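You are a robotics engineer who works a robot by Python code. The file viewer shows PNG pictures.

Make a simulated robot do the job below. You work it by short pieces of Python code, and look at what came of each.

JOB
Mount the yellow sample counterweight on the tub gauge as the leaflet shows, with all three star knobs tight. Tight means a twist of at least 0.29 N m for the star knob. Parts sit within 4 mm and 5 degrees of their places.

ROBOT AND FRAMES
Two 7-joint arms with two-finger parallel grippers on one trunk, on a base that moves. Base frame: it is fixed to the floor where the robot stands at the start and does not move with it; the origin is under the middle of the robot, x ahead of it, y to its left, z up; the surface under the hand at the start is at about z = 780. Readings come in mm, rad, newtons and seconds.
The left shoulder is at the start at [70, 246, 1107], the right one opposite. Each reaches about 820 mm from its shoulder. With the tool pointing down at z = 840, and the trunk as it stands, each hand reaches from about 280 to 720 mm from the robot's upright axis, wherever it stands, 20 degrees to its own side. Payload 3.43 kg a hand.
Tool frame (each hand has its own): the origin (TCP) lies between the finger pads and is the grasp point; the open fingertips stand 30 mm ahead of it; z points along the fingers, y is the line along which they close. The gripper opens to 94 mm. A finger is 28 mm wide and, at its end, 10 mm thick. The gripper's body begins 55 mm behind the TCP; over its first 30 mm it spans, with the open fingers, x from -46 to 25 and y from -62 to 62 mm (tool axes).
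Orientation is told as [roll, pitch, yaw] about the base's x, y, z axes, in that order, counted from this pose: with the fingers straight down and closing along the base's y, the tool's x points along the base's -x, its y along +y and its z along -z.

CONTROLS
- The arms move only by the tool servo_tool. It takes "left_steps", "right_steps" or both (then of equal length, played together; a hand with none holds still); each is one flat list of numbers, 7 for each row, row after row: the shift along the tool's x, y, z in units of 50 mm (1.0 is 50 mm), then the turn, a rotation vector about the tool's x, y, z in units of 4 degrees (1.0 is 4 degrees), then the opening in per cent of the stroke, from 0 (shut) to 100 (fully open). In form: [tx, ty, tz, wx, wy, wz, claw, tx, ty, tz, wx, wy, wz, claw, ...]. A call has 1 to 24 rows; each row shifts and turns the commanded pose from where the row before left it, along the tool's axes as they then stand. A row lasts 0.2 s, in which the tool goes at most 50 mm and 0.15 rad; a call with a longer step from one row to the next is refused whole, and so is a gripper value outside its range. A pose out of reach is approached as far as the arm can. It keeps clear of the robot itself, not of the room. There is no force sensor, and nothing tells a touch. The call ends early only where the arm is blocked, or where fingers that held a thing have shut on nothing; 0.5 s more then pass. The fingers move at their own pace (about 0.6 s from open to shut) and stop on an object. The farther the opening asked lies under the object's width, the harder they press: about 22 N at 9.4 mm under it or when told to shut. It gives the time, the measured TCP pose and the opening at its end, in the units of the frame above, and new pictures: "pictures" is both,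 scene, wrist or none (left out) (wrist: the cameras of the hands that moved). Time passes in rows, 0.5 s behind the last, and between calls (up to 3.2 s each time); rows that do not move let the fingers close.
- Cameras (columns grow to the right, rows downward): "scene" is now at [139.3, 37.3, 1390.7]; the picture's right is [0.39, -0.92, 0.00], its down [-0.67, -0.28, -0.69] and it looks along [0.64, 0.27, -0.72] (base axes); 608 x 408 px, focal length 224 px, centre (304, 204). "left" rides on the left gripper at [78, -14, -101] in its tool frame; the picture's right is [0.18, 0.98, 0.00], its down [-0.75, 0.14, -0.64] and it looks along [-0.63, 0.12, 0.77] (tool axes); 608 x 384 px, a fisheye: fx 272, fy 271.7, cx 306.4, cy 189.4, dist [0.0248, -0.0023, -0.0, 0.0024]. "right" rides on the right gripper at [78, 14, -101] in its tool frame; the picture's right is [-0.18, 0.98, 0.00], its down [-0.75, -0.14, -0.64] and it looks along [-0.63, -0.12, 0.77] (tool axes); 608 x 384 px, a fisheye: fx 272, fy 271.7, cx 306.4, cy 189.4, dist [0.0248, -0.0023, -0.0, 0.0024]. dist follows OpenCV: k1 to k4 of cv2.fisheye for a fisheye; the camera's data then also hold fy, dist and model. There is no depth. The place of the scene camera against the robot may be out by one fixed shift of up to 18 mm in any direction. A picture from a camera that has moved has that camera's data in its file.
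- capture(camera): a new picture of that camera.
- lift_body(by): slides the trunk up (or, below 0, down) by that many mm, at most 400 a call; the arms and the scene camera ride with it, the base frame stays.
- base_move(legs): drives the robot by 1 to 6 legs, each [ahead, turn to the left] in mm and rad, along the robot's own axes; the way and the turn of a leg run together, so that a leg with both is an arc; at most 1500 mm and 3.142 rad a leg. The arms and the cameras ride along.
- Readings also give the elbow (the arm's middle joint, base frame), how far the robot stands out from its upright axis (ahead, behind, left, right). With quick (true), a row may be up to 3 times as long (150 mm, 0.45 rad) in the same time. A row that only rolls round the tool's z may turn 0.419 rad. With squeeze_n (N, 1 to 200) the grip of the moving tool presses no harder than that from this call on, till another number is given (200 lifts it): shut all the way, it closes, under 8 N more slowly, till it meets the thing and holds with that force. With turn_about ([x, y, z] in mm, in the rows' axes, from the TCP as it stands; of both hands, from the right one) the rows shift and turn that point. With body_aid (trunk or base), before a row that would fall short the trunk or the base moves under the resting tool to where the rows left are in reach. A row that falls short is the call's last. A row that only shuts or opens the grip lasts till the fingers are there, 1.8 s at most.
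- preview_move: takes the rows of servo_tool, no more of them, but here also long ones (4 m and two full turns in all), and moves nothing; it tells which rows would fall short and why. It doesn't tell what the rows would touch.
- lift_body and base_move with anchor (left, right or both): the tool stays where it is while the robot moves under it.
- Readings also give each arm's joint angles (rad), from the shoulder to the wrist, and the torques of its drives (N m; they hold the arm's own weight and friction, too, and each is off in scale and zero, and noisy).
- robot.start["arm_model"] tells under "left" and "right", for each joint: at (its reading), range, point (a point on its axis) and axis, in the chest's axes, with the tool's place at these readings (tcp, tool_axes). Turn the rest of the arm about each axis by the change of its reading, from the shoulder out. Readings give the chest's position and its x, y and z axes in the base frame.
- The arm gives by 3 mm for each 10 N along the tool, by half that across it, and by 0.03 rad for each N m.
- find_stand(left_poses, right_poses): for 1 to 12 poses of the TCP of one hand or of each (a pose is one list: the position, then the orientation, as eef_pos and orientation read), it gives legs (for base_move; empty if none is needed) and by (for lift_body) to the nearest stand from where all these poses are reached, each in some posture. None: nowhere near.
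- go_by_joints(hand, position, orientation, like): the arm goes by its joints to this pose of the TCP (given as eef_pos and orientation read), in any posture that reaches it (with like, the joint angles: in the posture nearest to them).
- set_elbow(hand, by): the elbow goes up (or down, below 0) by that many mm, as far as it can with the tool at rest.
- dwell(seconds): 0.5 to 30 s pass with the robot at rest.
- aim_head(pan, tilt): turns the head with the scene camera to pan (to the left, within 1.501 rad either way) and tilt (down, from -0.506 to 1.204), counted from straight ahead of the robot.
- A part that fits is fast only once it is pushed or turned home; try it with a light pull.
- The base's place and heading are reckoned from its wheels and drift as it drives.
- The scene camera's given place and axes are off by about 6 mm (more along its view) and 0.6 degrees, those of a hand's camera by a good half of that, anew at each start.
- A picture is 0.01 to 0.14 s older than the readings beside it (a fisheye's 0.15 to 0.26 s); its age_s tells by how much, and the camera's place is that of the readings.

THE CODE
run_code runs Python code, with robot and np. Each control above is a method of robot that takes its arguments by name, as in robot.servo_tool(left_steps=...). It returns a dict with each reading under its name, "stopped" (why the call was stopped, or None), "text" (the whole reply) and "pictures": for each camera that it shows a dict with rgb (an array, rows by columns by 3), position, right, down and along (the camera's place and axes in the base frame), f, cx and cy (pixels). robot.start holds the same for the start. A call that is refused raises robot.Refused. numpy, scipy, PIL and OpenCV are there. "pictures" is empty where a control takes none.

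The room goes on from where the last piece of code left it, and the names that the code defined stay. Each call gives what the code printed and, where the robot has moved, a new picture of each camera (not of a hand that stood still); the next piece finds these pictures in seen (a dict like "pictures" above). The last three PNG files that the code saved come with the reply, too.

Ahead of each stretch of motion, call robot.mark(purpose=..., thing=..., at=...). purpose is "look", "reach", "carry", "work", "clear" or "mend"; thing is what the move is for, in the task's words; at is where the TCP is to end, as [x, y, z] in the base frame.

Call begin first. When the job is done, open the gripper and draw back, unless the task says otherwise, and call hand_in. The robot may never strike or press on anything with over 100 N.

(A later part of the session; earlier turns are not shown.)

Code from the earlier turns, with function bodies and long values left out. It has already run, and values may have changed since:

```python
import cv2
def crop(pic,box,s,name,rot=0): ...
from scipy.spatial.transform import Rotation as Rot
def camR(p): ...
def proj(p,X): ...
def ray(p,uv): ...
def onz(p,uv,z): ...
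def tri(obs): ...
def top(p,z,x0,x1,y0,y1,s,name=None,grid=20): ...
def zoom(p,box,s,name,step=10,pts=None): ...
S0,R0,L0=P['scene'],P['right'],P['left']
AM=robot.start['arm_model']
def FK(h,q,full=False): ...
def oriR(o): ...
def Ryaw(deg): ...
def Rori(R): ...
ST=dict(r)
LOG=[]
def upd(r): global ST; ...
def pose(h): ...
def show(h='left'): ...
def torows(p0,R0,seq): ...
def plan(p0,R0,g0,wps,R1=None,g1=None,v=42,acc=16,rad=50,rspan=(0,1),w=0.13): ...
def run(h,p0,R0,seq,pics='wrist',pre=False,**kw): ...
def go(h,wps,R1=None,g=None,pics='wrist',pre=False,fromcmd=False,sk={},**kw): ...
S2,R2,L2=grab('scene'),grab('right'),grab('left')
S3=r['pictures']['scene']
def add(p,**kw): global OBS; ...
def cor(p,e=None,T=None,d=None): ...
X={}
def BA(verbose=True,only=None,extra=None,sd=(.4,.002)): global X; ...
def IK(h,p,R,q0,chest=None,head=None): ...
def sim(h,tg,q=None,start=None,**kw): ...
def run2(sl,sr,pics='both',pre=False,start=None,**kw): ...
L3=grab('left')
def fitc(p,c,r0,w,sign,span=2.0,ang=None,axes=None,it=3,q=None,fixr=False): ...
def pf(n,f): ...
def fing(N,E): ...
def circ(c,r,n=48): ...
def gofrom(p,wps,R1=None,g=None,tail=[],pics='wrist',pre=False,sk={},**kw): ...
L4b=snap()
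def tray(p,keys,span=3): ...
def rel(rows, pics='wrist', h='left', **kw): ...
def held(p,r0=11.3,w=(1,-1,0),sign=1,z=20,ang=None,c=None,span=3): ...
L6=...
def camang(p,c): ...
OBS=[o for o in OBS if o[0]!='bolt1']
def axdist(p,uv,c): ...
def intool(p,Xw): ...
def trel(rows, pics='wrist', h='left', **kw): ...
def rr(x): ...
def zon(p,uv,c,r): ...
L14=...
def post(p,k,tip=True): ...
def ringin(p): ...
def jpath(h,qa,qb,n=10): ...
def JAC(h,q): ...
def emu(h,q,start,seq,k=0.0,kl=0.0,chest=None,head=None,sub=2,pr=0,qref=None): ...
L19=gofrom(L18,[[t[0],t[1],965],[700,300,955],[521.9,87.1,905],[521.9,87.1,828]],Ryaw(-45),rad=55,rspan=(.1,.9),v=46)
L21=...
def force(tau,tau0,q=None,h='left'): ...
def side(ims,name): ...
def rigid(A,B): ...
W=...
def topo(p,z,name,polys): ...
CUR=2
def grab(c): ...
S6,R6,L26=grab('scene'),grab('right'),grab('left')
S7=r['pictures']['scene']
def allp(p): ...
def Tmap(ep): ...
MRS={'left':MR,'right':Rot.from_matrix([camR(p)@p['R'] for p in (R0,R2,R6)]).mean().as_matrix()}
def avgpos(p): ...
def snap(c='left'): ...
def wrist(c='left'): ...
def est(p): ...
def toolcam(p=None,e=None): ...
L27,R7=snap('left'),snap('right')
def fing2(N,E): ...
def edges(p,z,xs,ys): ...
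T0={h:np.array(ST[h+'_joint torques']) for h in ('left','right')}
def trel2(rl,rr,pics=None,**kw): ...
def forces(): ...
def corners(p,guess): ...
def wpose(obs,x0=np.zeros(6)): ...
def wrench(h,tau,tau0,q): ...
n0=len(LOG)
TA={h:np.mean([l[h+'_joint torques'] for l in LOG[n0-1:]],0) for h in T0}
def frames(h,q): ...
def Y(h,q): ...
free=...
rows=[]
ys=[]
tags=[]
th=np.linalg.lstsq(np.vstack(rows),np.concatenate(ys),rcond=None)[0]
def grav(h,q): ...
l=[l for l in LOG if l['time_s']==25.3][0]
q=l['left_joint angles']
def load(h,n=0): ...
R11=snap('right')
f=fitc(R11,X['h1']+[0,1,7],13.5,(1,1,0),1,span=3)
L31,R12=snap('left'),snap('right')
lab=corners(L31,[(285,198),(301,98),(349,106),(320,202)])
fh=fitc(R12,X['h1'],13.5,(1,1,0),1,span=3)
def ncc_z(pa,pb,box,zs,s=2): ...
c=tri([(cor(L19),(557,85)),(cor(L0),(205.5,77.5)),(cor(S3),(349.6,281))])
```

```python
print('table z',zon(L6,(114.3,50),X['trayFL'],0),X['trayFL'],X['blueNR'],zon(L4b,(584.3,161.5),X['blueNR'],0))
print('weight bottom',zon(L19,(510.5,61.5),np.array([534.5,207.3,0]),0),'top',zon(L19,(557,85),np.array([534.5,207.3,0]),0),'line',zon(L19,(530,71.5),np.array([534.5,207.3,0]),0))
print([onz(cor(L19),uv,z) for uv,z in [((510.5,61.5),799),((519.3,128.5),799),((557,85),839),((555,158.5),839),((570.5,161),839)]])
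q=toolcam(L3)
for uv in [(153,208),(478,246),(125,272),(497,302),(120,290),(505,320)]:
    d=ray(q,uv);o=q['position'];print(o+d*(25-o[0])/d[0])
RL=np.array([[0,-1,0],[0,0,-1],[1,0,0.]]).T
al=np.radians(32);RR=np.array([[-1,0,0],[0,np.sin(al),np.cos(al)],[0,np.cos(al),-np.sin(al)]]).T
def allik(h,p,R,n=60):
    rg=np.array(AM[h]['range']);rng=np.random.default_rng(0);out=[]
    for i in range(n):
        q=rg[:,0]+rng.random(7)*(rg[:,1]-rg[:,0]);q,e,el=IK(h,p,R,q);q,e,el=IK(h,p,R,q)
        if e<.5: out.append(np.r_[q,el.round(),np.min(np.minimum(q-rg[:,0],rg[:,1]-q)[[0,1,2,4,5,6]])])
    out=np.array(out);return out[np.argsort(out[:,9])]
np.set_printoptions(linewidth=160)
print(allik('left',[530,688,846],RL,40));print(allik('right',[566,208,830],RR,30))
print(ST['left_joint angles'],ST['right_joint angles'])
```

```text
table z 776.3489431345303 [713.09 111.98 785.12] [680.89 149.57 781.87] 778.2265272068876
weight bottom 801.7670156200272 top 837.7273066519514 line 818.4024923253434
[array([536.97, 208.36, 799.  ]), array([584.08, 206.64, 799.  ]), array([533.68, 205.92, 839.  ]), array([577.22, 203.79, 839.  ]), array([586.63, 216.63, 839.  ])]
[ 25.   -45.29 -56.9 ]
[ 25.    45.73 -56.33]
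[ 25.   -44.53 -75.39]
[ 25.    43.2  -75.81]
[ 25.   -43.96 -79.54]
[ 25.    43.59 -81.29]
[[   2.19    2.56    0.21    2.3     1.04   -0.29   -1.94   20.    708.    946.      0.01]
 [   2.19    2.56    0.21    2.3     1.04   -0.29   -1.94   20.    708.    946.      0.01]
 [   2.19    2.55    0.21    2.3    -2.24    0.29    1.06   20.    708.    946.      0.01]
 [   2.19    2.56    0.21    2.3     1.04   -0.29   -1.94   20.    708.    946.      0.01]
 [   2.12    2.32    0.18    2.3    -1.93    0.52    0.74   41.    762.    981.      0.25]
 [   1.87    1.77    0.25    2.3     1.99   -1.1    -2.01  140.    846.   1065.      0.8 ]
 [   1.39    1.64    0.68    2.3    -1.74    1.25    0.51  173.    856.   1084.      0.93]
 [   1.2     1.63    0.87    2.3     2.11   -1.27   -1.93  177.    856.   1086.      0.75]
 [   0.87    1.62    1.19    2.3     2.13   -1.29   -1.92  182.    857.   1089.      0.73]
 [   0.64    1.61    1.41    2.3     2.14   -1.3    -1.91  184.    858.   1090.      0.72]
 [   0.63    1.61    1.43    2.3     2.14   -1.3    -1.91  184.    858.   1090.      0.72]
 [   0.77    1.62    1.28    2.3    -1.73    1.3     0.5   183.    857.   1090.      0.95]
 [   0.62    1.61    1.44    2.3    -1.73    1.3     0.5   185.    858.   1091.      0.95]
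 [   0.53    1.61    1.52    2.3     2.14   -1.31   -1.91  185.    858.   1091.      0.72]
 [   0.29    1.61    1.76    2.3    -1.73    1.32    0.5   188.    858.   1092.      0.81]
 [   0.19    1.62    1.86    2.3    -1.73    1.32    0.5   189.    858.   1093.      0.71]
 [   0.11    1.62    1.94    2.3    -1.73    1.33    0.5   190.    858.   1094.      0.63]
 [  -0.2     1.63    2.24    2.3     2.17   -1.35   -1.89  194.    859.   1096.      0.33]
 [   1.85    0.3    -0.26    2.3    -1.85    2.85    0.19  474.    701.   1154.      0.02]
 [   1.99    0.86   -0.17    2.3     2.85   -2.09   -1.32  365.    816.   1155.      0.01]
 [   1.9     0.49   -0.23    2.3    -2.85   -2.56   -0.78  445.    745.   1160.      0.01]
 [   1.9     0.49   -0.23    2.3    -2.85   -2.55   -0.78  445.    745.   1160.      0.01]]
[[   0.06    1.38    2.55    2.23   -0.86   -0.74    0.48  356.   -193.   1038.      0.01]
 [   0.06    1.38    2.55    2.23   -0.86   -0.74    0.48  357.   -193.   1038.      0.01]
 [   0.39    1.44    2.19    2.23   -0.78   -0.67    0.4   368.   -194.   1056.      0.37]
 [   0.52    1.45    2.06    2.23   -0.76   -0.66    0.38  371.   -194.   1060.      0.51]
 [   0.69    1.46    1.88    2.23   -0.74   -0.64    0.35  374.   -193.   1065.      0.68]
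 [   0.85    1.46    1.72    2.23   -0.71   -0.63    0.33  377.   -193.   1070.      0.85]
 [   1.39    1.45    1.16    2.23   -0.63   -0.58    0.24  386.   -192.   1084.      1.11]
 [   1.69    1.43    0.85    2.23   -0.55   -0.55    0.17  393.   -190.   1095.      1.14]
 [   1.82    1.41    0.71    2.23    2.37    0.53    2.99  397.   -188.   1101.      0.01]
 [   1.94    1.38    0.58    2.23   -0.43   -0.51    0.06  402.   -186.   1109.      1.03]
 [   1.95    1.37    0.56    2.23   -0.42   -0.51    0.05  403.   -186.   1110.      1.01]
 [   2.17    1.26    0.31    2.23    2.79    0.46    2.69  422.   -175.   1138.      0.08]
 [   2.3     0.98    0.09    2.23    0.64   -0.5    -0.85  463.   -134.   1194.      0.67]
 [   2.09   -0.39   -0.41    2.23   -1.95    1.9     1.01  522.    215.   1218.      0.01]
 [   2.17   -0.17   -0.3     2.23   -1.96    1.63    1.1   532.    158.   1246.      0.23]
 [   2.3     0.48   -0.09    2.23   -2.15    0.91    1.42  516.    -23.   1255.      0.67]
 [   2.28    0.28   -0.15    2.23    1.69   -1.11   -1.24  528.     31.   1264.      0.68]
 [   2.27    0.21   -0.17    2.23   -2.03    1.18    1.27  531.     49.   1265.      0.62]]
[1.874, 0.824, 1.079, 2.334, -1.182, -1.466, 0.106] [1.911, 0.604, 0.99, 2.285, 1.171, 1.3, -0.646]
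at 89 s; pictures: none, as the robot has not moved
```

```python
CH=np.array(ST['chest position'])+[0,0,60];HD=8.1
def jpath(h,qa,qb,n=10,chest=None):
    c=np.array(ST['chest position']) if chest is None else chest;A=np.array(ST['chest axes'])
    for u in np.linspace(0,1,n+1):
        t,R,pts=FK(h,qa+(qb-qa)*u,True);t=c+A.T@t;R=A.T@R
        ext=np.array([t+R@v for v in ([14,50,30],[-14,50,30],[14,-50,30],[-14,-50,30],[100,0,-85],[-46,46,-55],[-46,-46,-55],[25,50,-55],[25,-50,-55])])
        print(round(u,2),'tcp',t.round(),'z',R[:,2],'low',ext[ext[:,2].argmin()].round(),'wrist',(c+A.T@pts[5]).round(),'elbow',(c+A.T@pts[3]).round())
qL=np.array(ST['left_joint angles']);qR=np.array(ST['right_joint angles'])
qb,e,el=IK('left',[450,688,895],RL,np.array([1.9,1.77,.25,2.3,-1.77,1.1,.5]),chest=CH);print(qb,e,el);jpath('left',qL,qb,chest=CH);qLb=qb
s=(np.array([450,688,895.]),RL,70);q=qb
for w in ([[455,688,829],[530,688,829]],[[530,688,935],[816,715,935],[816,715,854]],[[740,715,860]]):
    sq=plan(*s,w);q,_=emu('left',q,s[:2],sq,chest=CH,pr=3);s=sq[-1]
pre=np.array([566,208,830])-45*RR[:,2]+[0,0,25]
for like in ([1.94,1.38,.58,2.23,-.43,-.51,.06],[2.28,.28,-.15,2.23,1.69,-1.11,-1.24]):
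    qb,e,el=IK('right',pre,RR,np.array(like),chest=CH);print(qb,e,el);jpath('right',qR,qb,chest=CH)
    s=(pre,RR,70);q=qb
    for w in ([[566,208,830]],[[566,208,946],[852,235,946],[852,235,865]]):
        sq=plan(*s,w);q,_=emu('right',q,s[:2],sq,chest=CH,pr=3);s=sq[-1]
```

```text
[ 1.55  1.99  0.36  2.35 -2.1   1.13  0.67] 0.06831937979963792 [  74.37  820.51 1141.47]
0.0 tcp [506. 492. 918.] z [ 0. -0. -1.] low [457. 510. 888.] wrist [ 506.  493. 1108.] elbow [ 399.  792. 1218.]
0.1 tcp [505. 490. 896.] z [-0.01 -0.2  -0.98] low [550. 507. 862.] wrist [ 506.  528. 1082.] elbow [ 374.  813. 1203.]
0.2 tcp [507. 489. 881.] z [ 0.04 -0.39 -0.92] low [546. 510. 841.] wrist [ 500.  562. 1056.] elbow [ 346.  830. 1188.]
0.3 tcp [513. 492. 871.] z [ 0.14 -0.54 -0.83] low [544. 515. 826.] wrist [ 487.  594. 1030.] elbow [ 315.  844. 1175.]
0.4 tcp [519. 502. 867.] z [ 0.28 -0.63 -0.72] low [544. 523. 816.] wrist [ 467.  622. 1004.] elbow [ 282.  853. 1164.]
0.5 tcp [524. 519. 866.] z [ 0.44 -0.67 -0.6 ] low [544. 535. 811.] wrist [441. 647. 979.] elbow [ 248.  858. 1154.]
0.6 tcp [525. 543. 868.] z [ 0.61 -0.65 -0.46] low [542. 553. 811.] wrist [410. 666. 956.] elbow [ 213.  859. 1147.]
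0.7 tcp [520. 575. 873.] z [ 0.76 -0.56 -0.33] low [536. 577. 815.] wrist [376. 680. 936.] elbow [ 177.  856. 1142.]
0.8 tcp [507. 611. 879.] z [ 0.89 -0.41 -0.21] low [525. 606. 822.] wrist [338. 689. 919.] elbow [ 141.  848. 1139.]
0.9 tcp [484. 649. 887.] z [ 0.97 -0.22 -0.1 ] low [507. 639. 832.] wrist [299. 691. 905.] elbow [ 107.  836. 1139.]
1.0 tcp [450. 688. 895.] z [1. 0. 0.] low [395. 663. 845.] wrist [260. 688. 895.] elbow [  74.  821. 1141.]
   [451. 688. 886.] [ 1.6   1.95  0.31  2.32 -2.1   1.16  0.65] [  82.  824. 1136.] 0.0
   [499. 688. 829.] [ 2.3   1.96 -0.28  2.08 -2.04  1.09  0.66] [ 113.  821. 1067.] 0.0
   [530. 688. 829.] [ 2.43  2.02 -0.32  2.05 -1.98  0.97  0.67] [ 118.  815. 1047.] 0.0
   [530. 688. 840.] [ 2.4   1.98 -0.29  2.08 -1.94  0.98  0.65] [ 119.  819. 1056.] 0.0
   [561. 691. 933.] [ 1.91  1.77  0.34  2.33 -1.59  0.99  0.51] [ 143.  847. 1124.] 0.0
   [682. 702. 935.] [ 1.91  1.12  0.41  2.03 -1.27  1.27  0.63] [ 318.  842. 1186.] 0.0
   [801. 714. 927.] [ 1.75  0.79  0.56  1.58 -1.08  1.14  0.88] [ 406.  792. 1180.] 0.0
   [816. 715. 854.] [ 1.51  0.63  0.59  1.3  -1.13  1.21  1.  ] [ 436.  759. 1127.] 0.0
   [778. 715. 857.] [ 1.56  0.73  0.55  1.47 -1.19  1.29  0.91] [ 418.  780. 1139.] 0.0
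   [740. 715. 860.] [ 1.6   0.82  0.52  1.62 -1.25  1.37  0.83] [ 398.  798. 1148.] 0.0
[ 1.95  1.51  0.56  2.18 -0.45 -0.66  0.06] 0.016488853018651484 [ 367.98 -198.04 1155.1 ]
0.0 tcp [527. 272. 894.] z [ 0.01  0.   -1.  ] low [477. 262. 864.] wrist [ 526.  272. 1084.] elbow [ 550.  -27. 1235.]
0.1 tcp [575. 282. 893.] z [ 0.16  0.18 -0.97] low [542. 253. 852.] wrist [ 545.  248. 1078.] elbow [ 539.  -51. 1230.]
0.2 tcp [615. 286. 900.] z [ 0.29  0.34 -0.9 ] low [590. 264. 850.] wrist [ 561.  222. 1070.] elbow [ 527.  -75. 1225.]
0.3 tcp [646. 284. 911.] z [ 0.38  0.47 -0.8 ] low [629. 269. 856.] wrist [ 574.  195. 1062.] elbow [ 513.  -97. 1218.]
0.4 tcp [664. 279. 923.] z [ 0.43  0.59 -0.68] low [655. 268. 865.] wrist [ 583.  167. 1053.] elbow [ 496. -117. 1211.]
0.5 tcp [671. 269. 933.] z [ 0.43  0.69 -0.58] low [669. 263. 873.] wrist [ 588.  138. 1043.] elbow [ 478. -136. 1203.]
0.6 tcp [666. 256. 937.] z [ 0.4   0.77 -0.5 ] low [670. 253. 877.] wrist [ 591.  110. 1032.] elbow [ 459. -153. 1194.]
0.7 tcp [652. 240. 933.] z [ 0.33  0.83 -0.46] low [660. 240. 874.] wrist [ 589.   83. 1020.] elbow [ 438. -168. 1185.]
0.8 tcp [629. 220. 922.] z [ 0.23  0.86 -0.45] low [641. 221. 864.] wrist [ 585.   56. 1008.] elbow [ 415. -180. 1175.]
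0.9 tcp [600. 197. 904.] z [ 0.12  0.87 -0.48] low [613. 198. 845.] wrist [577.  31. 994.] elbow [ 392. -190. 1165.]
1.0 tcp [566. 170. 879.] z [ 0.    0.85 -0.53] low [552. 169. 821.] wrist [566.   9. 979.] elbow [ 368. -198. 1155.]
   [566. 189. 854.] [ 1.82  1.36  0.6   2.14 -0.27 -0.52 -0.17] [ 407. -184. 1161.] 0.0
   [566. 208. 830.] [ 1.64  1.26  0.71  2.09 -0.14 -0.44 -0.35] [ 435. -169. 1151.] 0.0
   [566. 208. 841.] [ 1.71  1.27  0.67  2.12 -0.18 -0.44 -0.29] [ 431. -172. 1157.] 0.0
   [590. 210. 941.] [ 2.25  1.35  0.43  2.24 -0.38 -0.6   0.21] [ 402. -185. 1193.] 0.0
   [713. 222. 946.] [ 1.93  1.02  0.77  1.77  0.03 -0.77  0.07] [ 486. -128. 1207.] 0.0
   [836. 233. 939.] [ 1.68  0.67  0.94  1.11  0.27 -1.11  0.11] [ 551.  -43. 1176.] 0.0
   [852. 235. 865.] [ 1.45  0.52  1.    0.8   0.35 -1.21  0.03] [ 563.   -2. 1120.] 0.0
[ 2.24  0.33 -0.24  2.18  1.62 -1.19 -1.22] 0.010611155971371099 [ 530.93   15.81 1313.43]
0.0 tcp [527. 272. 894.] z [ 0.01  0.   -1.  ] low [477. 262. 864.] wrist [ 526.  272. 1084.] elbow [ 550.  -27. 1235.]
0.1 tcp [527. 278. 870.] z [-0.02  0.1  -1.  ] low [493. 241. 836.] wrist [ 530.  260. 1059.] elbow [ 550.  -21. 1242.]
0.2 tcp [526. 280. 850.] z [-0.04  0.2  -0.98] low [496. 243. 813.] wrist [ 533.  243. 1036.] elbow [ 550.  -16. 1248.]
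0.3 tcp [526. 279. 834.] z [-0.06  0.29 -0.95] low [500. 243. 793.] wrist [ 537.  223. 1015.] elbow [ 549.  -12. 1255.]
0.4 tcp [527. 274. 824.] z [-0.08  0.39 -0.92] low [506. 241. 779.] wrist [542. 200. 998.] elbow [ 548.   -7. 1263.]
0.5 tcp [531. 265. 819.] z [-0.08  0.48 -0.87] low [514. 235. 769.] wrist [547. 173. 984.] elbow [ 547.   -3. 1270.]
0.6 tcp [537. 252. 819.] z [-0.08  0.57 -0.82] low [524. 228. 766.] wrist [552. 144. 974.] elbow [ 545.    1. 1278.]
0.7 tcp [544. 236. 826.] z [-0.07  0.66 -0.75] low [537. 217. 769.] wrist [556. 112. 969.] elbow [ 542.    5. 1287.]
0.8 tcp [552. 217. 838.] z [-0.04  0.73 -0.68] low [551. 204. 779.] wrist [561.  78. 967.] elbow [ 539.    9. 1295.]
0.9 tcp [560. 195. 856.] z [-0.02  0.79 -0.61] low [566. 187. 796.] wrist [564.  44. 971.] elbow [ 535.   12. 1304.]
1.0 tcp [566. 170. 879.] z [ 0.    0.85 -0.53] low [552. 169. 821.] wrist [566.   9. 980.] elbow [ 531.   16. 1313.]
   [566. 189. 854.] [ 2.14  0.33 -0.16  2.14  1.68 -1.14 -1.29] [ 545.   20. 1290.] 0.0
   [566. 208. 830.] [ 2.05  0.32 -0.09  2.09  1.73 -1.1  -1.35] [ 556.   26. 1266.] 0.0
   [566. 208. 841.] [ 2.09  0.31 -0.1   2.12  1.72 -1.1  -1.33] [ 552.   26. 1277.] 0.0
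   [590. 210. 941.] [ 2.45  0.24 -0.16  2.24  1.6  -1.14 -1.03] [ 497.   36. 1364.] 0.0
   [713. 222. 946.] [ 2.28  0.22 -0.08  1.77  1.52 -1.23 -0.65] [ 529.   51. 1327.] 0.0
   [836. 233. 939.] [ 1.95  0.19  0.    1.11  1.46 -1.4  -0.25] [ 569.   67. 1243.] 0.0
   [852. 235. 865.] [ 1.66  0.18  0.04  0.8   1.47 -1.43 -0.22] [ 579.   72. 1162.] 0.0
at 89 s; pictures: none, as the robot has not moved
```

```python
def tobase(p,R):
    Rz,t=Tmap(CUR);return Rz.T@(np.array(p,float)-t),Rz.T@R
def gj(h,p,R,like):
    pb,Rb=tobase(p,R)
    r=upd(robot.go_by_joints(hand=h,position=[float(v) for v in pb],orientation=[float(v) for v in Rori(Rb)],like=[float(v) for v in like]));show(h)
    print('  err',pose(h)[0]-pb,np.degrees(Rot.from_matrix(pose(h)[1]@Rb.T).as_rotvec()))
print(Rori(RL),Rori(RR))
robot.mark(purpose="reach",thing="right end of the yellow counterweight",at=[566,208,830])
r=upd(robot.lift_body(by=120));show('left');show('right')
gj('right',[567,160,935],RR,[1.95,1.51,.56,2.18,-.45,-.66,.06])
R13=snap('right');print(np.degrees(Rot.from_matrix(camR(R13)@R13['R']@MRS['right'].T).as_rotvec()))
robot.mark(purpose="reach",thing="left end of the yellow counterweight",at=[530,688,825])
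gj('left',[450,688,955],RL,[1.6,1.9,.36,2.35,-2.08,1.2,.65])
L32=snap('left');print(np.degrees(Rot.from_matrix(camR(L32)@L32['R']@MRS['left'].T).as_rotvec()))
```

```text
[-1.57  0.    1.57] [1.01 0.   0.  ]
left t 90.8 [504.9 490.8 976.6] [  0.    -0.23 -93.79] gap 84.2 
  q [ 1.87  0.83  1.08  2.33 -1.18 -1.47  0.11] tau [10.7  -0.15  6.38 -0.01  0.   -0.01  0.04] elb [397.7, 790.8, 1276.8] chest [184.0, 315.2, 1226.2]
right t 90.8 [527.4 272.4 953.5] [  0.17   0.   -63.43] gap 89.4 
  q [ 1.9   0.61  1.    2.29  1.16  1.32 -0.65] tau [11.99  0.28  7.61 -0.79 -0.02 -0.03 -0.01] elb [548.4, -26.5, 1290.3] chest [184.0, 315.2, 1226.2]
right t 93.6 [567.4 161.2 934.4] [58.16  0.06  0.11] gap 89.4 
  q [ 1.96  1.52  0.54  2.16 -0.42 -0.69  0.03] tau [ 6.79 -3.64  7.26  1.75  0.58 -0.09 -0.02] elb [366.5, -198.5, 1212.3] chest [183.7, 315.1, 1226.4]
  err [ 0.37 -0.08 -0.6 ] [ 0.16  0.06 -0.07]
[ 0.02 -0.07 -0.  ]
left t 97.9 [448.8 689.5 955.2] [-90.18   0.06  90.3 ] gap 84.2 
  q [ 1.48  1.94  0.42  2.35 -2.09  1.19  0.64] tau [-0.85  1.35  3.02  4.48 -0.4   0.48  0.05] elb [85.7, 823.6, 1207.2] chest [183.9, 315.9, 1224.8]
  err [0.45 0.59 0.2 ] [-0.06 -0.18  0.12]
[ 0.19 -0.05  0.11]
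at 98 s; pictures: scene, right, left
```

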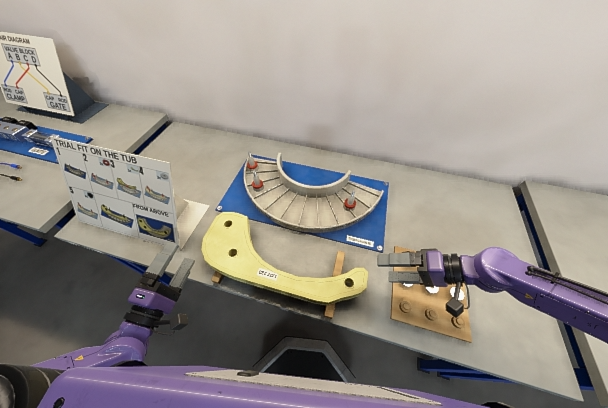

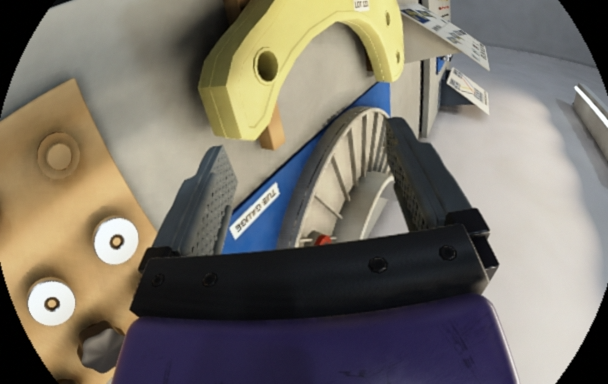

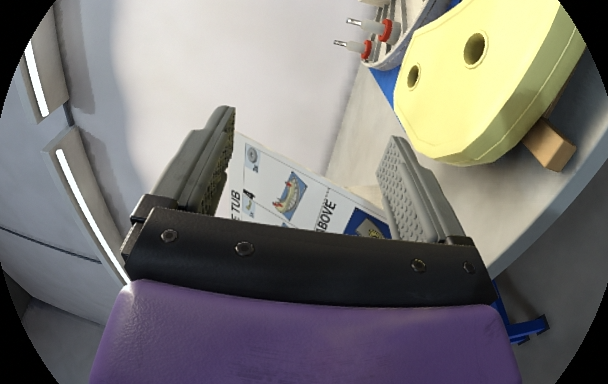

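```python
S9=snap('scene')
robot.mark(purpose="reach",thing="yellow counterweight",at=[530,688,825])
r=upd(robot.lift_body(by=-70));show('left');show('right')
L33,R14,S10=snap('left'),snap('right'),snap('scene')
def outl(z): return np.c_[W+[1.5,-1.5],0*W[:,0]+z]
zoom(L32,(320,0,608,190),4.5,'a.png',10,np.vstack([allp(L32),proj(cor(L32),outl(839))]))
zoom(L33,(280,0,560,200),4.5,'b.png',10,np.vstack([allp(L33),proj(cor(L33),outl(839))]))
side([zoom(R13,(185,0,325,170),5,None,10,allp(R13)),zoom(R14,(240,0,380,170),5,None,10,allp(R14))],'c.png')
```

```text
left t 99.5 [448.5 689.3 886.6] [-90.24   0.11  90.41] gap 84.2 
  q [ 1.51  1.94  0.38  2.34 -2.09  1.19  0.64] tau [-0.07  0.64  2.91  4.79 -0.49  0.57  0.  ] elb [82.3, 826.7, 1138.3] chest [183.7, 314.8, 1157.9]
right t 99.5 [566.6 162.6 865.4] [58.16  0.06  0.11] gap 89.4 
  q [ 1.8   1.53  0.7   2.16 -0.43 -0.69  0.04] tau [ 6.54 -2.87  6.67  1.49  0.6   0.05 -0.03] elb [364.0, -203.1, 1145.3] chest [183.7, 314.8, 1157.9]
at 99 s; pictures: scene, right, left, a.png, b.png, c.png
```

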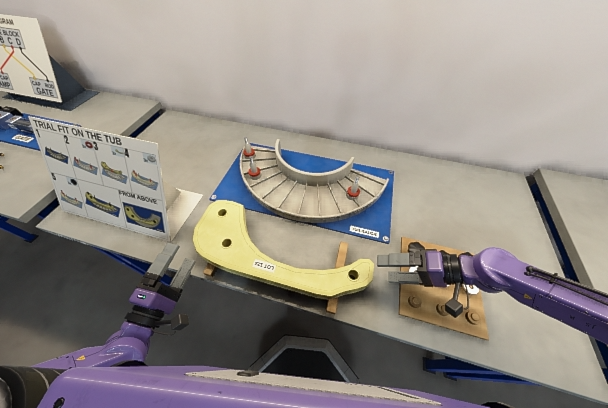

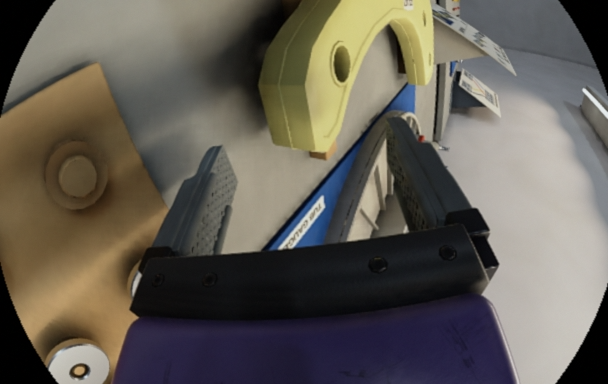

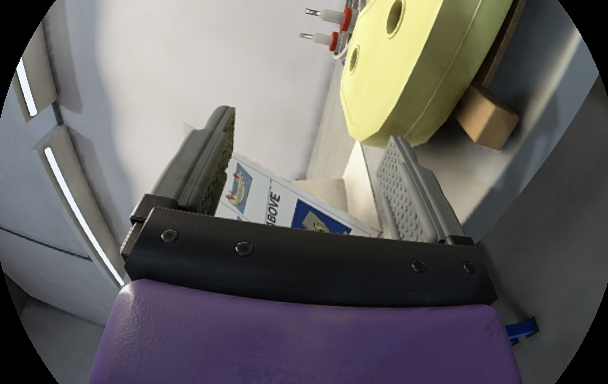

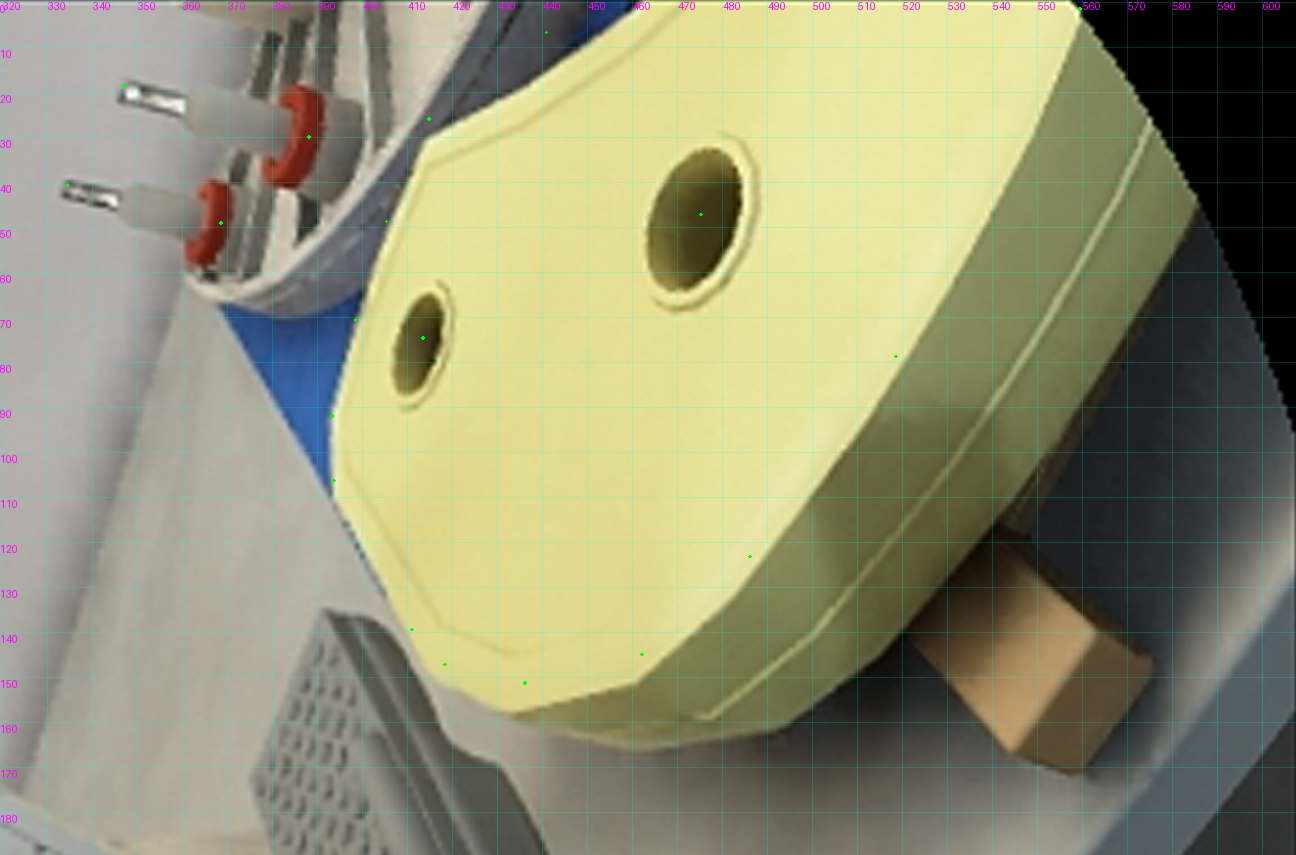

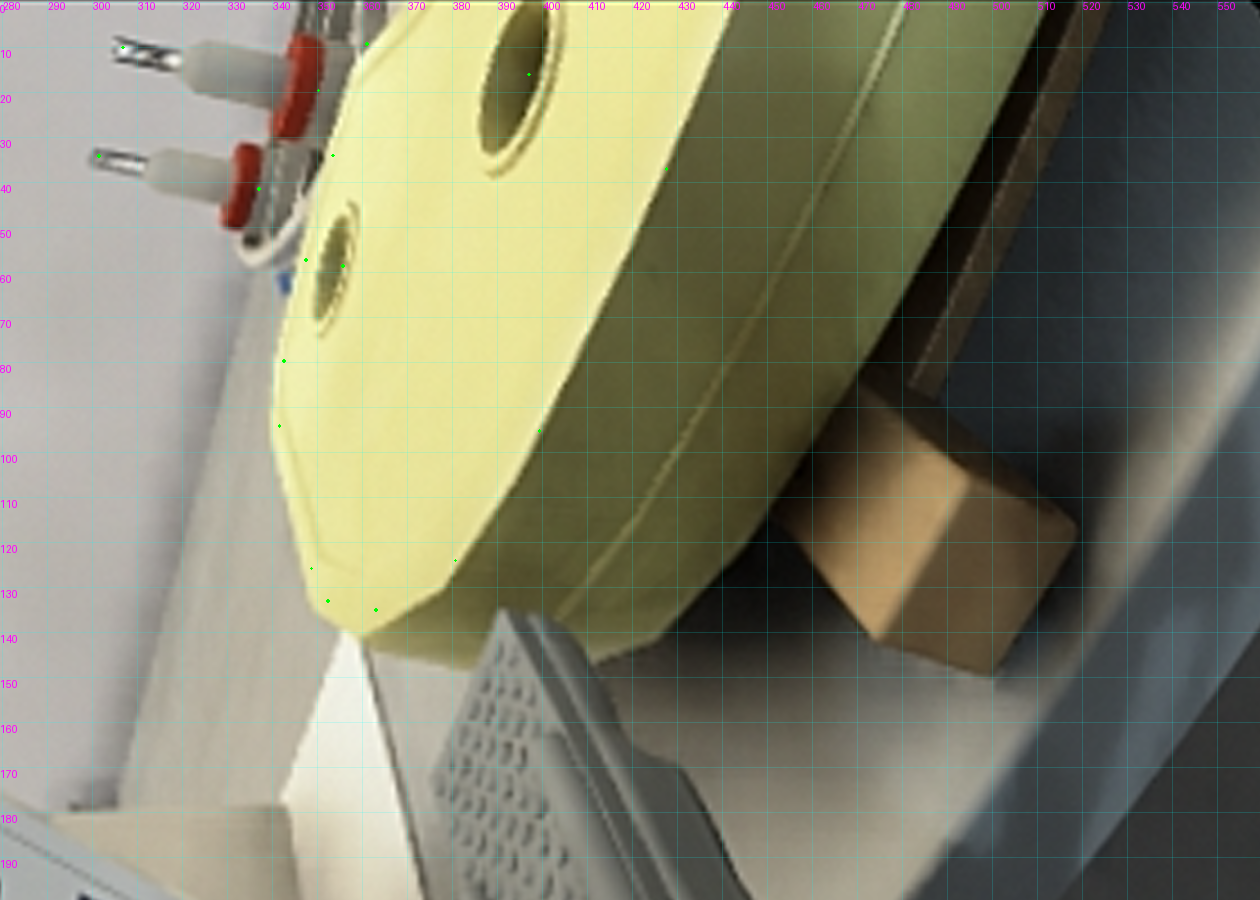

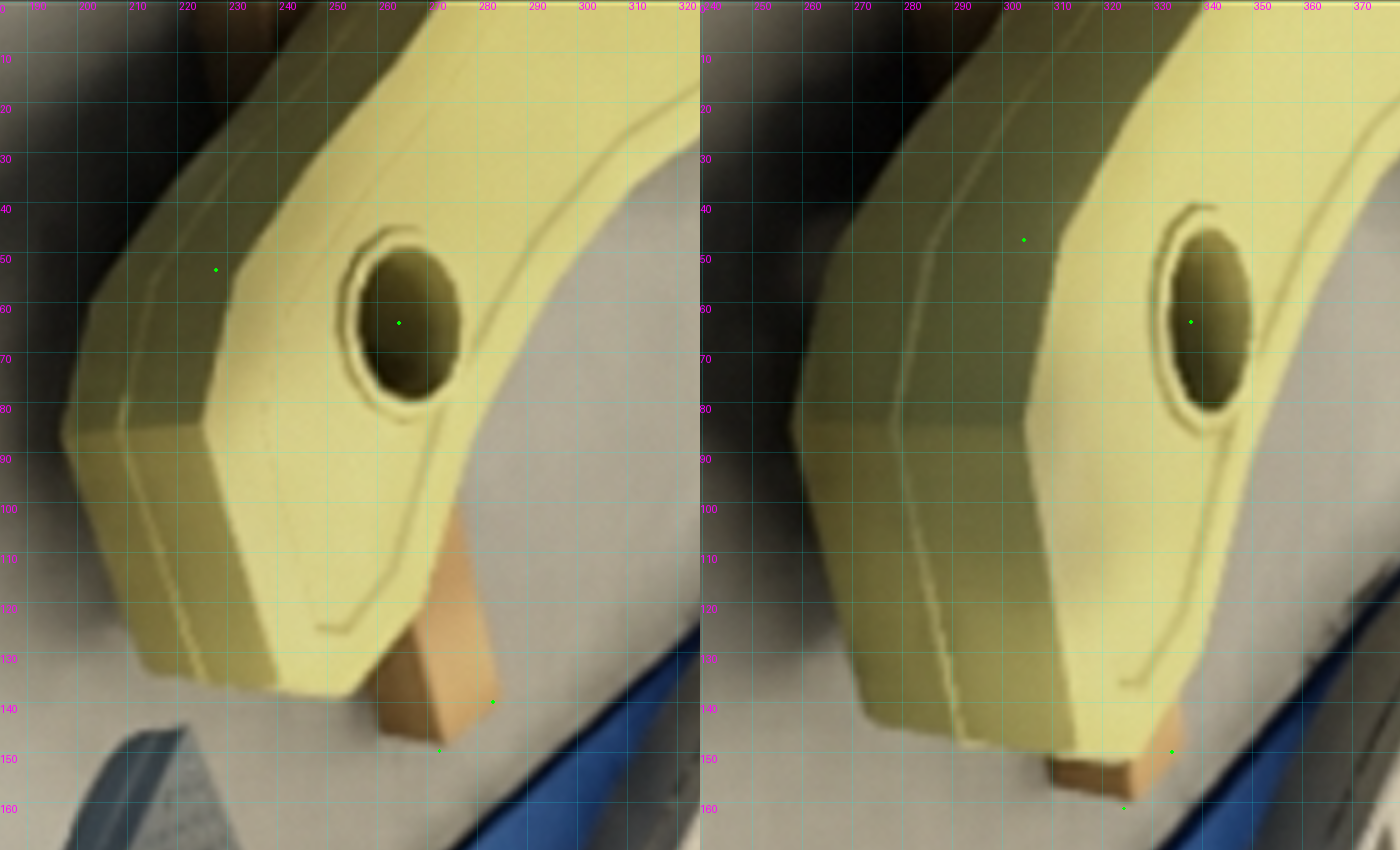

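```python
def hole(p,k,uv=None,z=None,name=None,**kw):
    c=X[k] if uv is None else onz(cor(p),uv,X[k][2] if z is None else z)
    f=fitc(p,c,13.3,(1,1,0),1,span=4,**kw);pf(k,f)
    if name: add(p,**{name:f['uv']})
    return f
for p in (S9,S10):
    for i in '123': hole(p,'h'+i,name='g'+i)
hole(L32,'h2',(473.8,48),name='g2');hole(L32,'h3',(412.5,76),name='g3')
hole(L33,'h2',(393.5,16),z=841.5,name='g2');hole(L33,'h3',(353.3,59),z=841.5,name='g3')
hole(R13,'h1',(266.4,64.3),z=841,name='g1');hole(R14,'h1',(341.6,63.5),z=841.5,name='g1');add(R12,g1=fh['uv'])
tray(R13,['wL','wM'])
add(L32,p2tip=(346.3,19.8),p3tip=(333.6,41.7),lt1=(460.5,151.5),lt2=(432.5,157.8),lb1=(494.5,160.8),lt0=(481.5,134),lb0=(515,145),bl1=(544,166.6),bl2=(562.7,140.3),bl3=(559.5,172),bl4=(576.5,146.5))
add(L33,p2tip=(305,10.5),p3tip=(299.6,34.5),lt1=(377.7,130.5),lt2=(360,141.7),lb1=(425.5,141.8),lt0=(393,105),lb0=(444.5,121),bl1=(474.3,141.5),bl2=(495,105),bl3=(500,150.3),bl4=(519.3,117))
add(R13,rt1=(225,84.3),rb1=(196.6,86.5),rt2=(240.8,137.8),rb2=(213.3,134),rt0=(231.8,54),rb0=(202.8,60),barF_R=(273.6,148.7),barF_L=(285,139.3),brb=(260.5,146.3))
add(R14,rt1=(304.3,85),rb1=(257.5,84),rt2=(315,151),rb2=(272.6,143.8),rt0=(311.7,47.3),rb0=(265.5,51),barF_R=(326.5,160),brb=(309.5,156.7))
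OBS=[o for o in OBS if o[0] not in('wc2',)]
def fing3(N,E):
    r=fing2(N,E)
    r+=[(N[k][2]-N['h1'][2])/.2 for k in ('g1','g2','g3','lt0','lt1','lt2','rt0','rt1','rt2')]
    r+=[(N[k][2]-N['rb1'][2])/.2 for k in ('rb0','rb2','lb0','lb1','bl1','bl2','barF_R','barF_L')]
    r+=[(N[k][2]-N['bl3'][2])/.2 for k in ('bl4','brb')]
    r+=list((N['bl1']-N['bl3'])[:2]/.3)+list((N['bl2']-N['bl4'])[:2]/.3)+list((N['brb']-N['barF_R'])[:2]/.3)
    for a,b in ('12','23','13'):
        d=np.linalg.norm(N['p%stip'%a]-N['p%stip'%b])
        r+=[(np.linalg.norm(N[k+a]-N[k+b])-d)/.2 for k in 'gh']
    return r
import time;t0=time.time()
BA(extra=fing3,sd=(.8,.002),only='p1tip p2tip p3tip p1base g1 g2 g3 h1 h2 h3 lt0 lt1 lt2 lb0 lb1 rt0 rt1 rt2 rb0 rb1 rb2 bl1 bl2 bl3 bl4 brb wL'.split())
print(time.time()-t0)
for p in (L32,L33,R13,R14): print(p['d'][:3],np.degrees(p['d'][3:]),est(p)[0])
```

```text
h1 [536.77 256.21 839.22] r 12.51 mad 0.23 n 72 [348.66 282.11]
h2 [545.94 612.25 839.2 ] r 12.64 mad 0.26 n 72 [232.41 252.16]
h3 [637.42 668.98 839.2 ] r 12.39 mad 0.29 n 72 [227.71 223.26]
h1 [537.48 255.97 839.22] r 12.82 mad 0.22 n 72 [352.94 274.15]
h2 [546.23 612.23 839.2 ] r 12.65 mad 0.19 n 72 [226.3  242.44]
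h3 [637.98 669.14 839.2 ] r 12.64 mad 0.26 n 72 [221.74 212.04]
h2 [549.17 614.45 839.2 ] r 13.71 mad 0.10 n 72 [473.29  48.29]
h3 [641.24 671.22 839.2 ] r 13.48 mad 0.21 n 71 [412.25  76.09]
h2 [548.21 613.81 841.5 ] r 13.63 mad 0.28 n 55 [393.31  16.07]
h3 [641.68 670.48 841.5 ] r 13.12 mad 0.48 n 58 [352.87  59.1 ]
h1 [537.85 257.9  841.  ] r 13.35 mad 0.10 n 72 [266.85  64.29]
h1 [537.56 258.97 841.5 ] r 13.34 mad 0.11 n 72 [341.99  63.56]
wL [598.65  86.68 804.93] r 18.46 mad 0.09 n 72 [116.69 240.71]
wM [595.86  16.08 804.94] r 18.47 mad 0.08 n 72 [ 52.19 303.37]
rms 0.2877017051899686
scene [ 6.27  3.   17.03] [-0.18  0.35  0.4 ]
left [-2.86  2.84  2.5 ] [-0.34  0.5  -0.21]
right [ 0.5  -2.1  -1.21] [-0.25  0.24 -0.13]
ep 0 [ 2.52 -1.95] -0.4576010109470573
ep 2 [ 0.37 -0.91] -0.24706491878288167
wL [596.21  84.08 806.34]
p1base [822.27 283.93 825.28]
p1tip [822.25 283.92 898.68]
p2tip [832.97 639.17 898.87]
p3tip [924.68 695.1  898.77]
h1 [536.57 256.82 840.54]
h2 [547.16 612.11 840.52]
h3 [638.94 668.   840.54]
g1 [537.24 257.18 840.73]
g2 [547.15 612.43 840.59]
g3 [638.7  668.62 840.6 ]
lt1 [505.4  684.65 840.45]
lt2 [534.21 710.73 840.42]
lb1 [507.53 685.38 801.34]
lt0 [494.91 661.9  840.58]
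lb0 [497.41 662.87 801.34]
bl1 [463.03 657.52 801.31]
bl2 [462.28 634.66 801.17]
bl3 [462.93 657.46 780.15]
bl4 [462.53 634.72 780.22]
rt1 [535.37 207.42 840.5 ]
rb1 [535.78 209.35 801.29]
rt2 [580.58 205.   840.5 ]
rb2 [582.51 207.43 801.31]
rt0 [516.44 222.5  840.49]
rb0 [517.17 224.74 801.33]
brb [643.72 275.94 780.12]
  big p3tip left [ 770.9  283.  1140.4] [1.43 0.48]
  big blueNR left [515.1 -52.8 826.7] [ 0.56 -1.1 ]
  big lt2 left [448.5 689.3 886.6] [-1.34 -0.2 ]
4.990075349807739
[-0.18 -0.31  0.3 ] [ 0.04  0.   -0.03] [449.6  686.55 955.16]
[-0.03  0.42 -0.89] [0.   0.11 0.  ] [449.87 687.42 884.6 ]
[-0.64 -0.71  0.41] [ 0.1   0.04 -0.16] [566.72 158.35 934.74]
[ 0.32 -0.88 -0.38] [-0.06 -0.09  0.08] [566.3  158.64 865.17]
at 99 s; pictures: none, as the robot has not moved
```

```python
al=np.radians(22);RR=Rot.from_euler('z',-2.4,degrees=True).as_matrix()@np.array([[-1,0,0],[0,np.sin(al),np.cos(al)],[0,np.cos(al),-np.sin(al)]]).T
con=X['rb1']+(X['rb2']-X['rb1'])*(566-X['rb1'][0])/(X['rb2'][0]-X['rb1'][0])
gR=con+30.7*RR[:,1]-8*RR[:,2];gL=np.array([530,688,831.7]);print(gR)
st={'left':est(L33),'right':est(R14)}
sl=plan(*st['left'],70,[[452,688,845],[462,688,832.5]],RL,70,v=20,acc=10,rad=15)
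sr=plan(*st['right'],70,[gR-32*RR[:,2]],RR,70,v=12,acc=8)
robot.mark(purpose="reach",thing="yellow counterweight",at=[530,688,832])
r=run2(sl,sr,start=st,pics=None)
L34,R15=snap('left'),snap('right')
zoom(L34,(220,0,520,200),4,'a.png',10,allp(L34));zoom(R15,(220,0,440,220),4.5,'b.png',10,allp(R15))
```

```text
[566.17 212.19 832.76]
4 every row is in reach
left t 100.8 [460.7 690.9 833. ] [-89.84  -0.17  89.95] gap 66.4 
  q [ 2.04  1.81 -0.17  2.15 -2.08  1.31  0.59] tau [ 0.8  -4.15  3.2   4.4  -0.44  0.46  0.02] elb [124.3, 837.8, 1100.4] chest [184.2, 315.0, 1157.9]
  err [-1.3  2.9  0.5]
right t 100.8 [566.2 184.5 845.8] [68.07  0.06 -2.29] gap 66.1 
  q [ 1.55  1.39  0.78  2.07  0.12 -0.63 -0.54] tau [ 7.57  0.21  6.41  1.59  0.4  -0.51 -0.01] elb [398.0, -187.6, 1136.1] chest [184.2, 315.0, 1157.9]
  err [1.27 1.96 1.05]
at 101 s; pictures: scene, right, left, a.png, b.png
```

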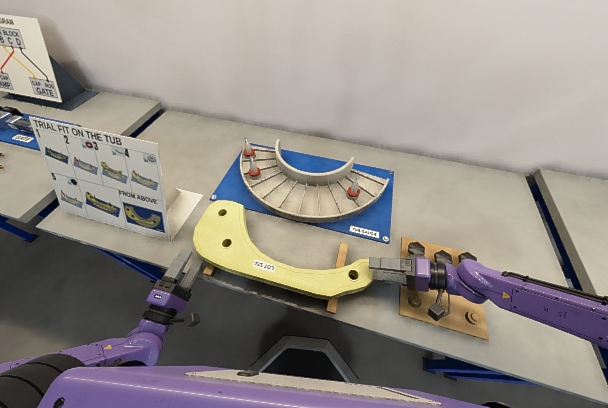

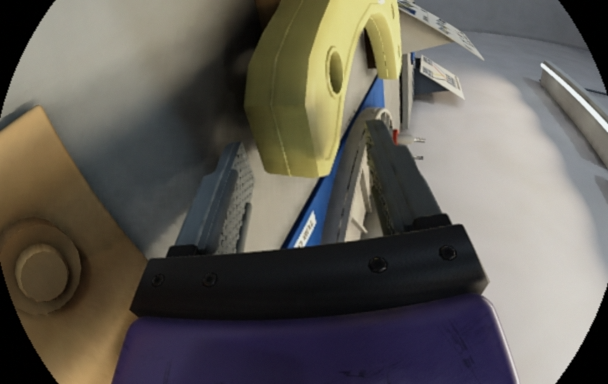

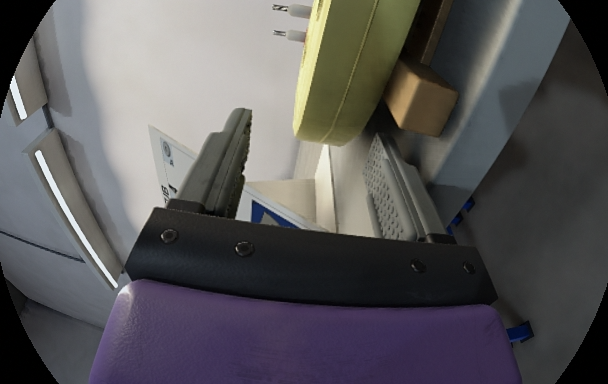

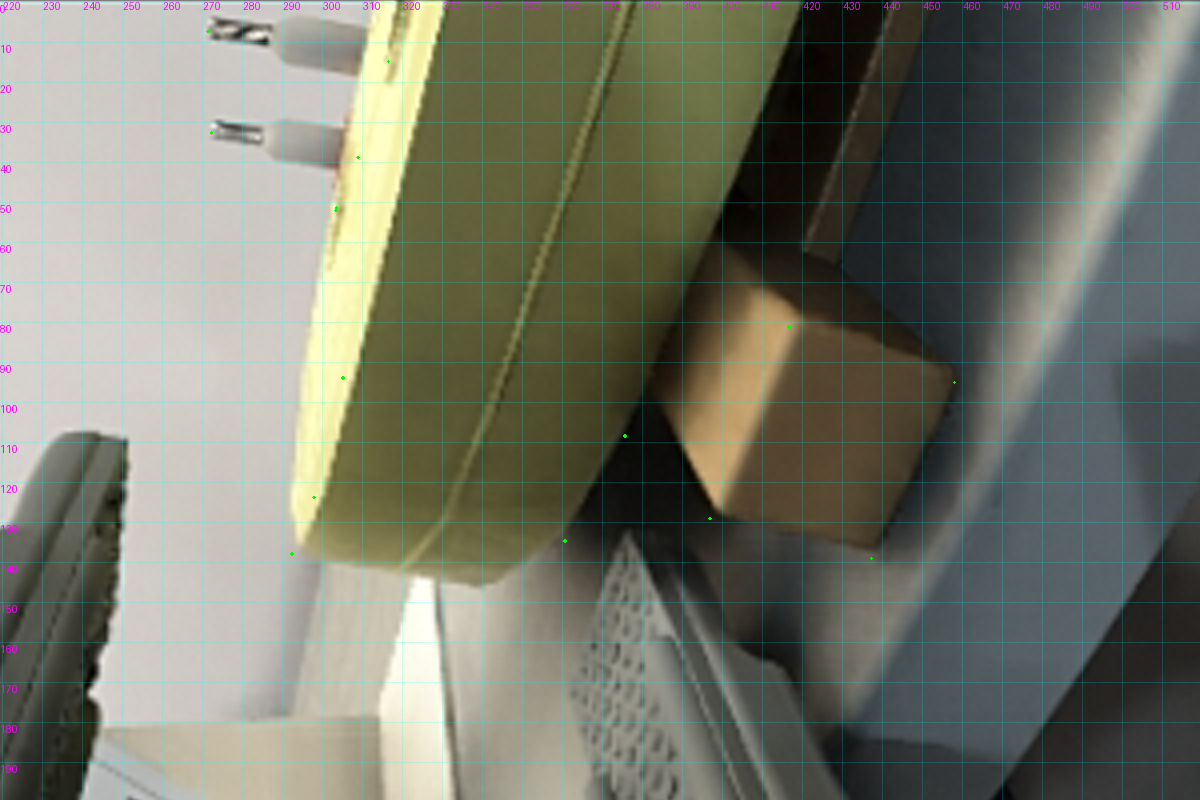

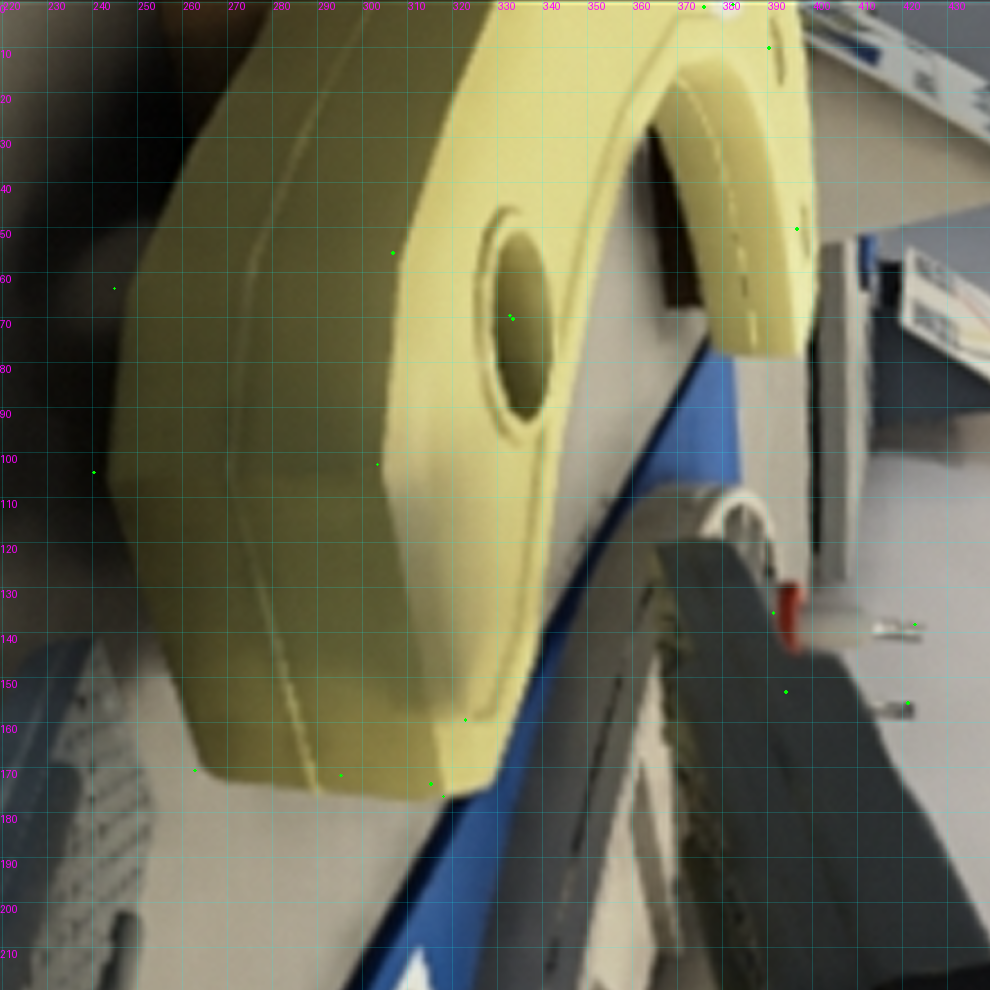

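```python
add(L34,bl1=(399.3,127.3),bl2=(420,79.3),bl3=(437.5,136.5),bl4=(458.3,92),p2tip=(271.8,6.7),p3tip=(272.2,32))
add(L33,lt2=None)
hole(R15,'g1',name='g1');add(R15,rt1=(304.3,104),rb1=(243,105),rt2=(318.3,177.3),rb2=(265,172),p2tip=(424.3,139.8),p3tip=(422.7,157.3))
def fing3(N,E):
    r=fing2(N,E)
    r+=[(N[k][2]-N['h1'][2])/.2 for k in ('g1','g2','g3','lt0','lt1','rt0','rt1','rt2')]
    r+=[(N[k][2]-N['rb1'][2])/.2 for k in ('rb0','rb2','lb0','lb1','bl1','bl2','barF_R','barF_L')]
    r+=[(N[k][2]-N['bl3'][2])/.2 for k in ('bl4','brb')]
    r+=list((N['bl1']-N['bl3'])[:2]/.3)+list((N['bl2']-N['bl4'])[:2]/.3)+list((N['brb']-N['barF_R'])[:2]/.3)
    for a,b in ('12','23','13'):
        d=np.linalg.norm(N['p%stip'%a]-N['p%stip'%b])
        r+=[(np.linalg.norm(N[k+a]-N[k+b])-d)/.2 for k in 'gh']
    return r
BA(extra=fing3,sd=(.8,.002),only='p1tip p2tip p3tip p1base g1 g2 g3 rb1 rb2 bl1 bl3'.split())
st={'left':est(L34),'right':est(R15)};print(st['left'][0],st['right'][0])
con=X['rb1']+(X['rb2']-X['rb1'])*(566-X['rb1'][0])/(X['rb2'][0]-X['rb1'][0])
gR=con+30.7*RR[:,1]-8*RR[:,2];gL=np.array([530,688,(X['bl1'][2]+X['bl3'][2])/2+7.5+33.2]);print(gR,gL)
sl=plan(*st['left'],70,[[468,688,gL[2]],gL],RL,70,v=18,acc=8,rad=3)
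sr=plan(*st['right'],70,[gR-25*RR[:,2],gR],RR,70,v=9,acc=6,rad=3)
robot.mark(purpose="reach",thing="yellow counterweight",at=[float(v) for v in gL])
r=run2(sl,sr,start=st,pics=None);load(('left','right'),1)
L35,R16=snap('left'),snap('right')
zoom(L35,(220,0,520,240),4,'a.png',10,allp(L35));zoom(R16,(200,0,440,250),4,'b.png',10,allp(R16))
```

```text
g1 [536.36 258.54 840.73] r 14.90 mad 0.30 n 31 [333.89  68.41]
rms 0.3076554739370025
scene [ 6.34  3.15 17.2 ] [-0.17  0.36  0.41]
left [-2.93  2.98  2.55] [-0.31  0.51 -0.22]
right [ 0.69 -1.85 -1.25] [-0.19  0.18 -0.14]
ep 0 [ 2.44 -2.14] -0.43408022681507835
ep 2 [ 0.1  -1.13] -0.19611010227906114
p1base [822.25 283.96 825.2 ]
p1tip [822.24 283.95 898.71]
p2tip [833.05 639.04 898.92]
p3tip [924.76 694.98 898.85]
g1 [536.71 257.3  840.55]
g2 [546.79 612.36 840.42]
g3 [638.35 668.54 840.44]
bl1 [462.09 657.2  801.49]
bl3 [461.92 657.03 781.16]
rb1 [535.77 209.57 801.5 ]
rb2 [582.61 207.46 801.59]
  big p3tip left [ 770.9  283.  1140.4] [1.44 0.52]
  big blueNR left [515.1 -52.8 826.7] [ 0.54 -1.11]
  big g1 right [566.2 184.5 845.8] [0.45 2.25]
[460.93 688.3  833.53] [565.2  182.56 844.59]
[566.17 212.28 833.02] [530.   688.   832.03]
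6 every row is in reach
left t 102.5 [529.9 689.1 831.3] [-90.07  -0.06  90.18] gap 66.4 
  q [ 2.41  1.96 -0.31  2.08 -1.94  1.01  0.64] tau [ 2.2  -5.85  4.16  4.77 -0.39  0.44 -0.09] elb [124.6, 824.2, 1053.5] chest [184.1, 315.0, 1157.9]
  err [-0.1   1.1  -0.73]
right t 102.5 [566.9 214.  832.9] [68.07  0.06 -2.29] gap 66.1 
  q [ 1.46  1.28  0.85  2.06  0.22 -0.55 -0.67] tau [ 9.14  0.56  5.7   1.91  0.31 -0.53 -0.02] elb [426.4, -172.8, 1129.3] chest [184.1, 315.0, 1157.9]
  err [ 0.73  1.72 -0.12]
  load left [ 4.67 -2.72 -6.86 -0.04  1.71  0.45] dtau [ 3.12 -0.04  2.7   1.5  -1.41  1.6  -0.03]
  load right [ 0.37  2.35 -2.54 -2.56  0.14  0.07] dtau [ 1.3  -0.03  1.05  1.34  0.95 -1.52 -0.02]
at 103 s; pictures: scene, right, left, a.png, b.png
```

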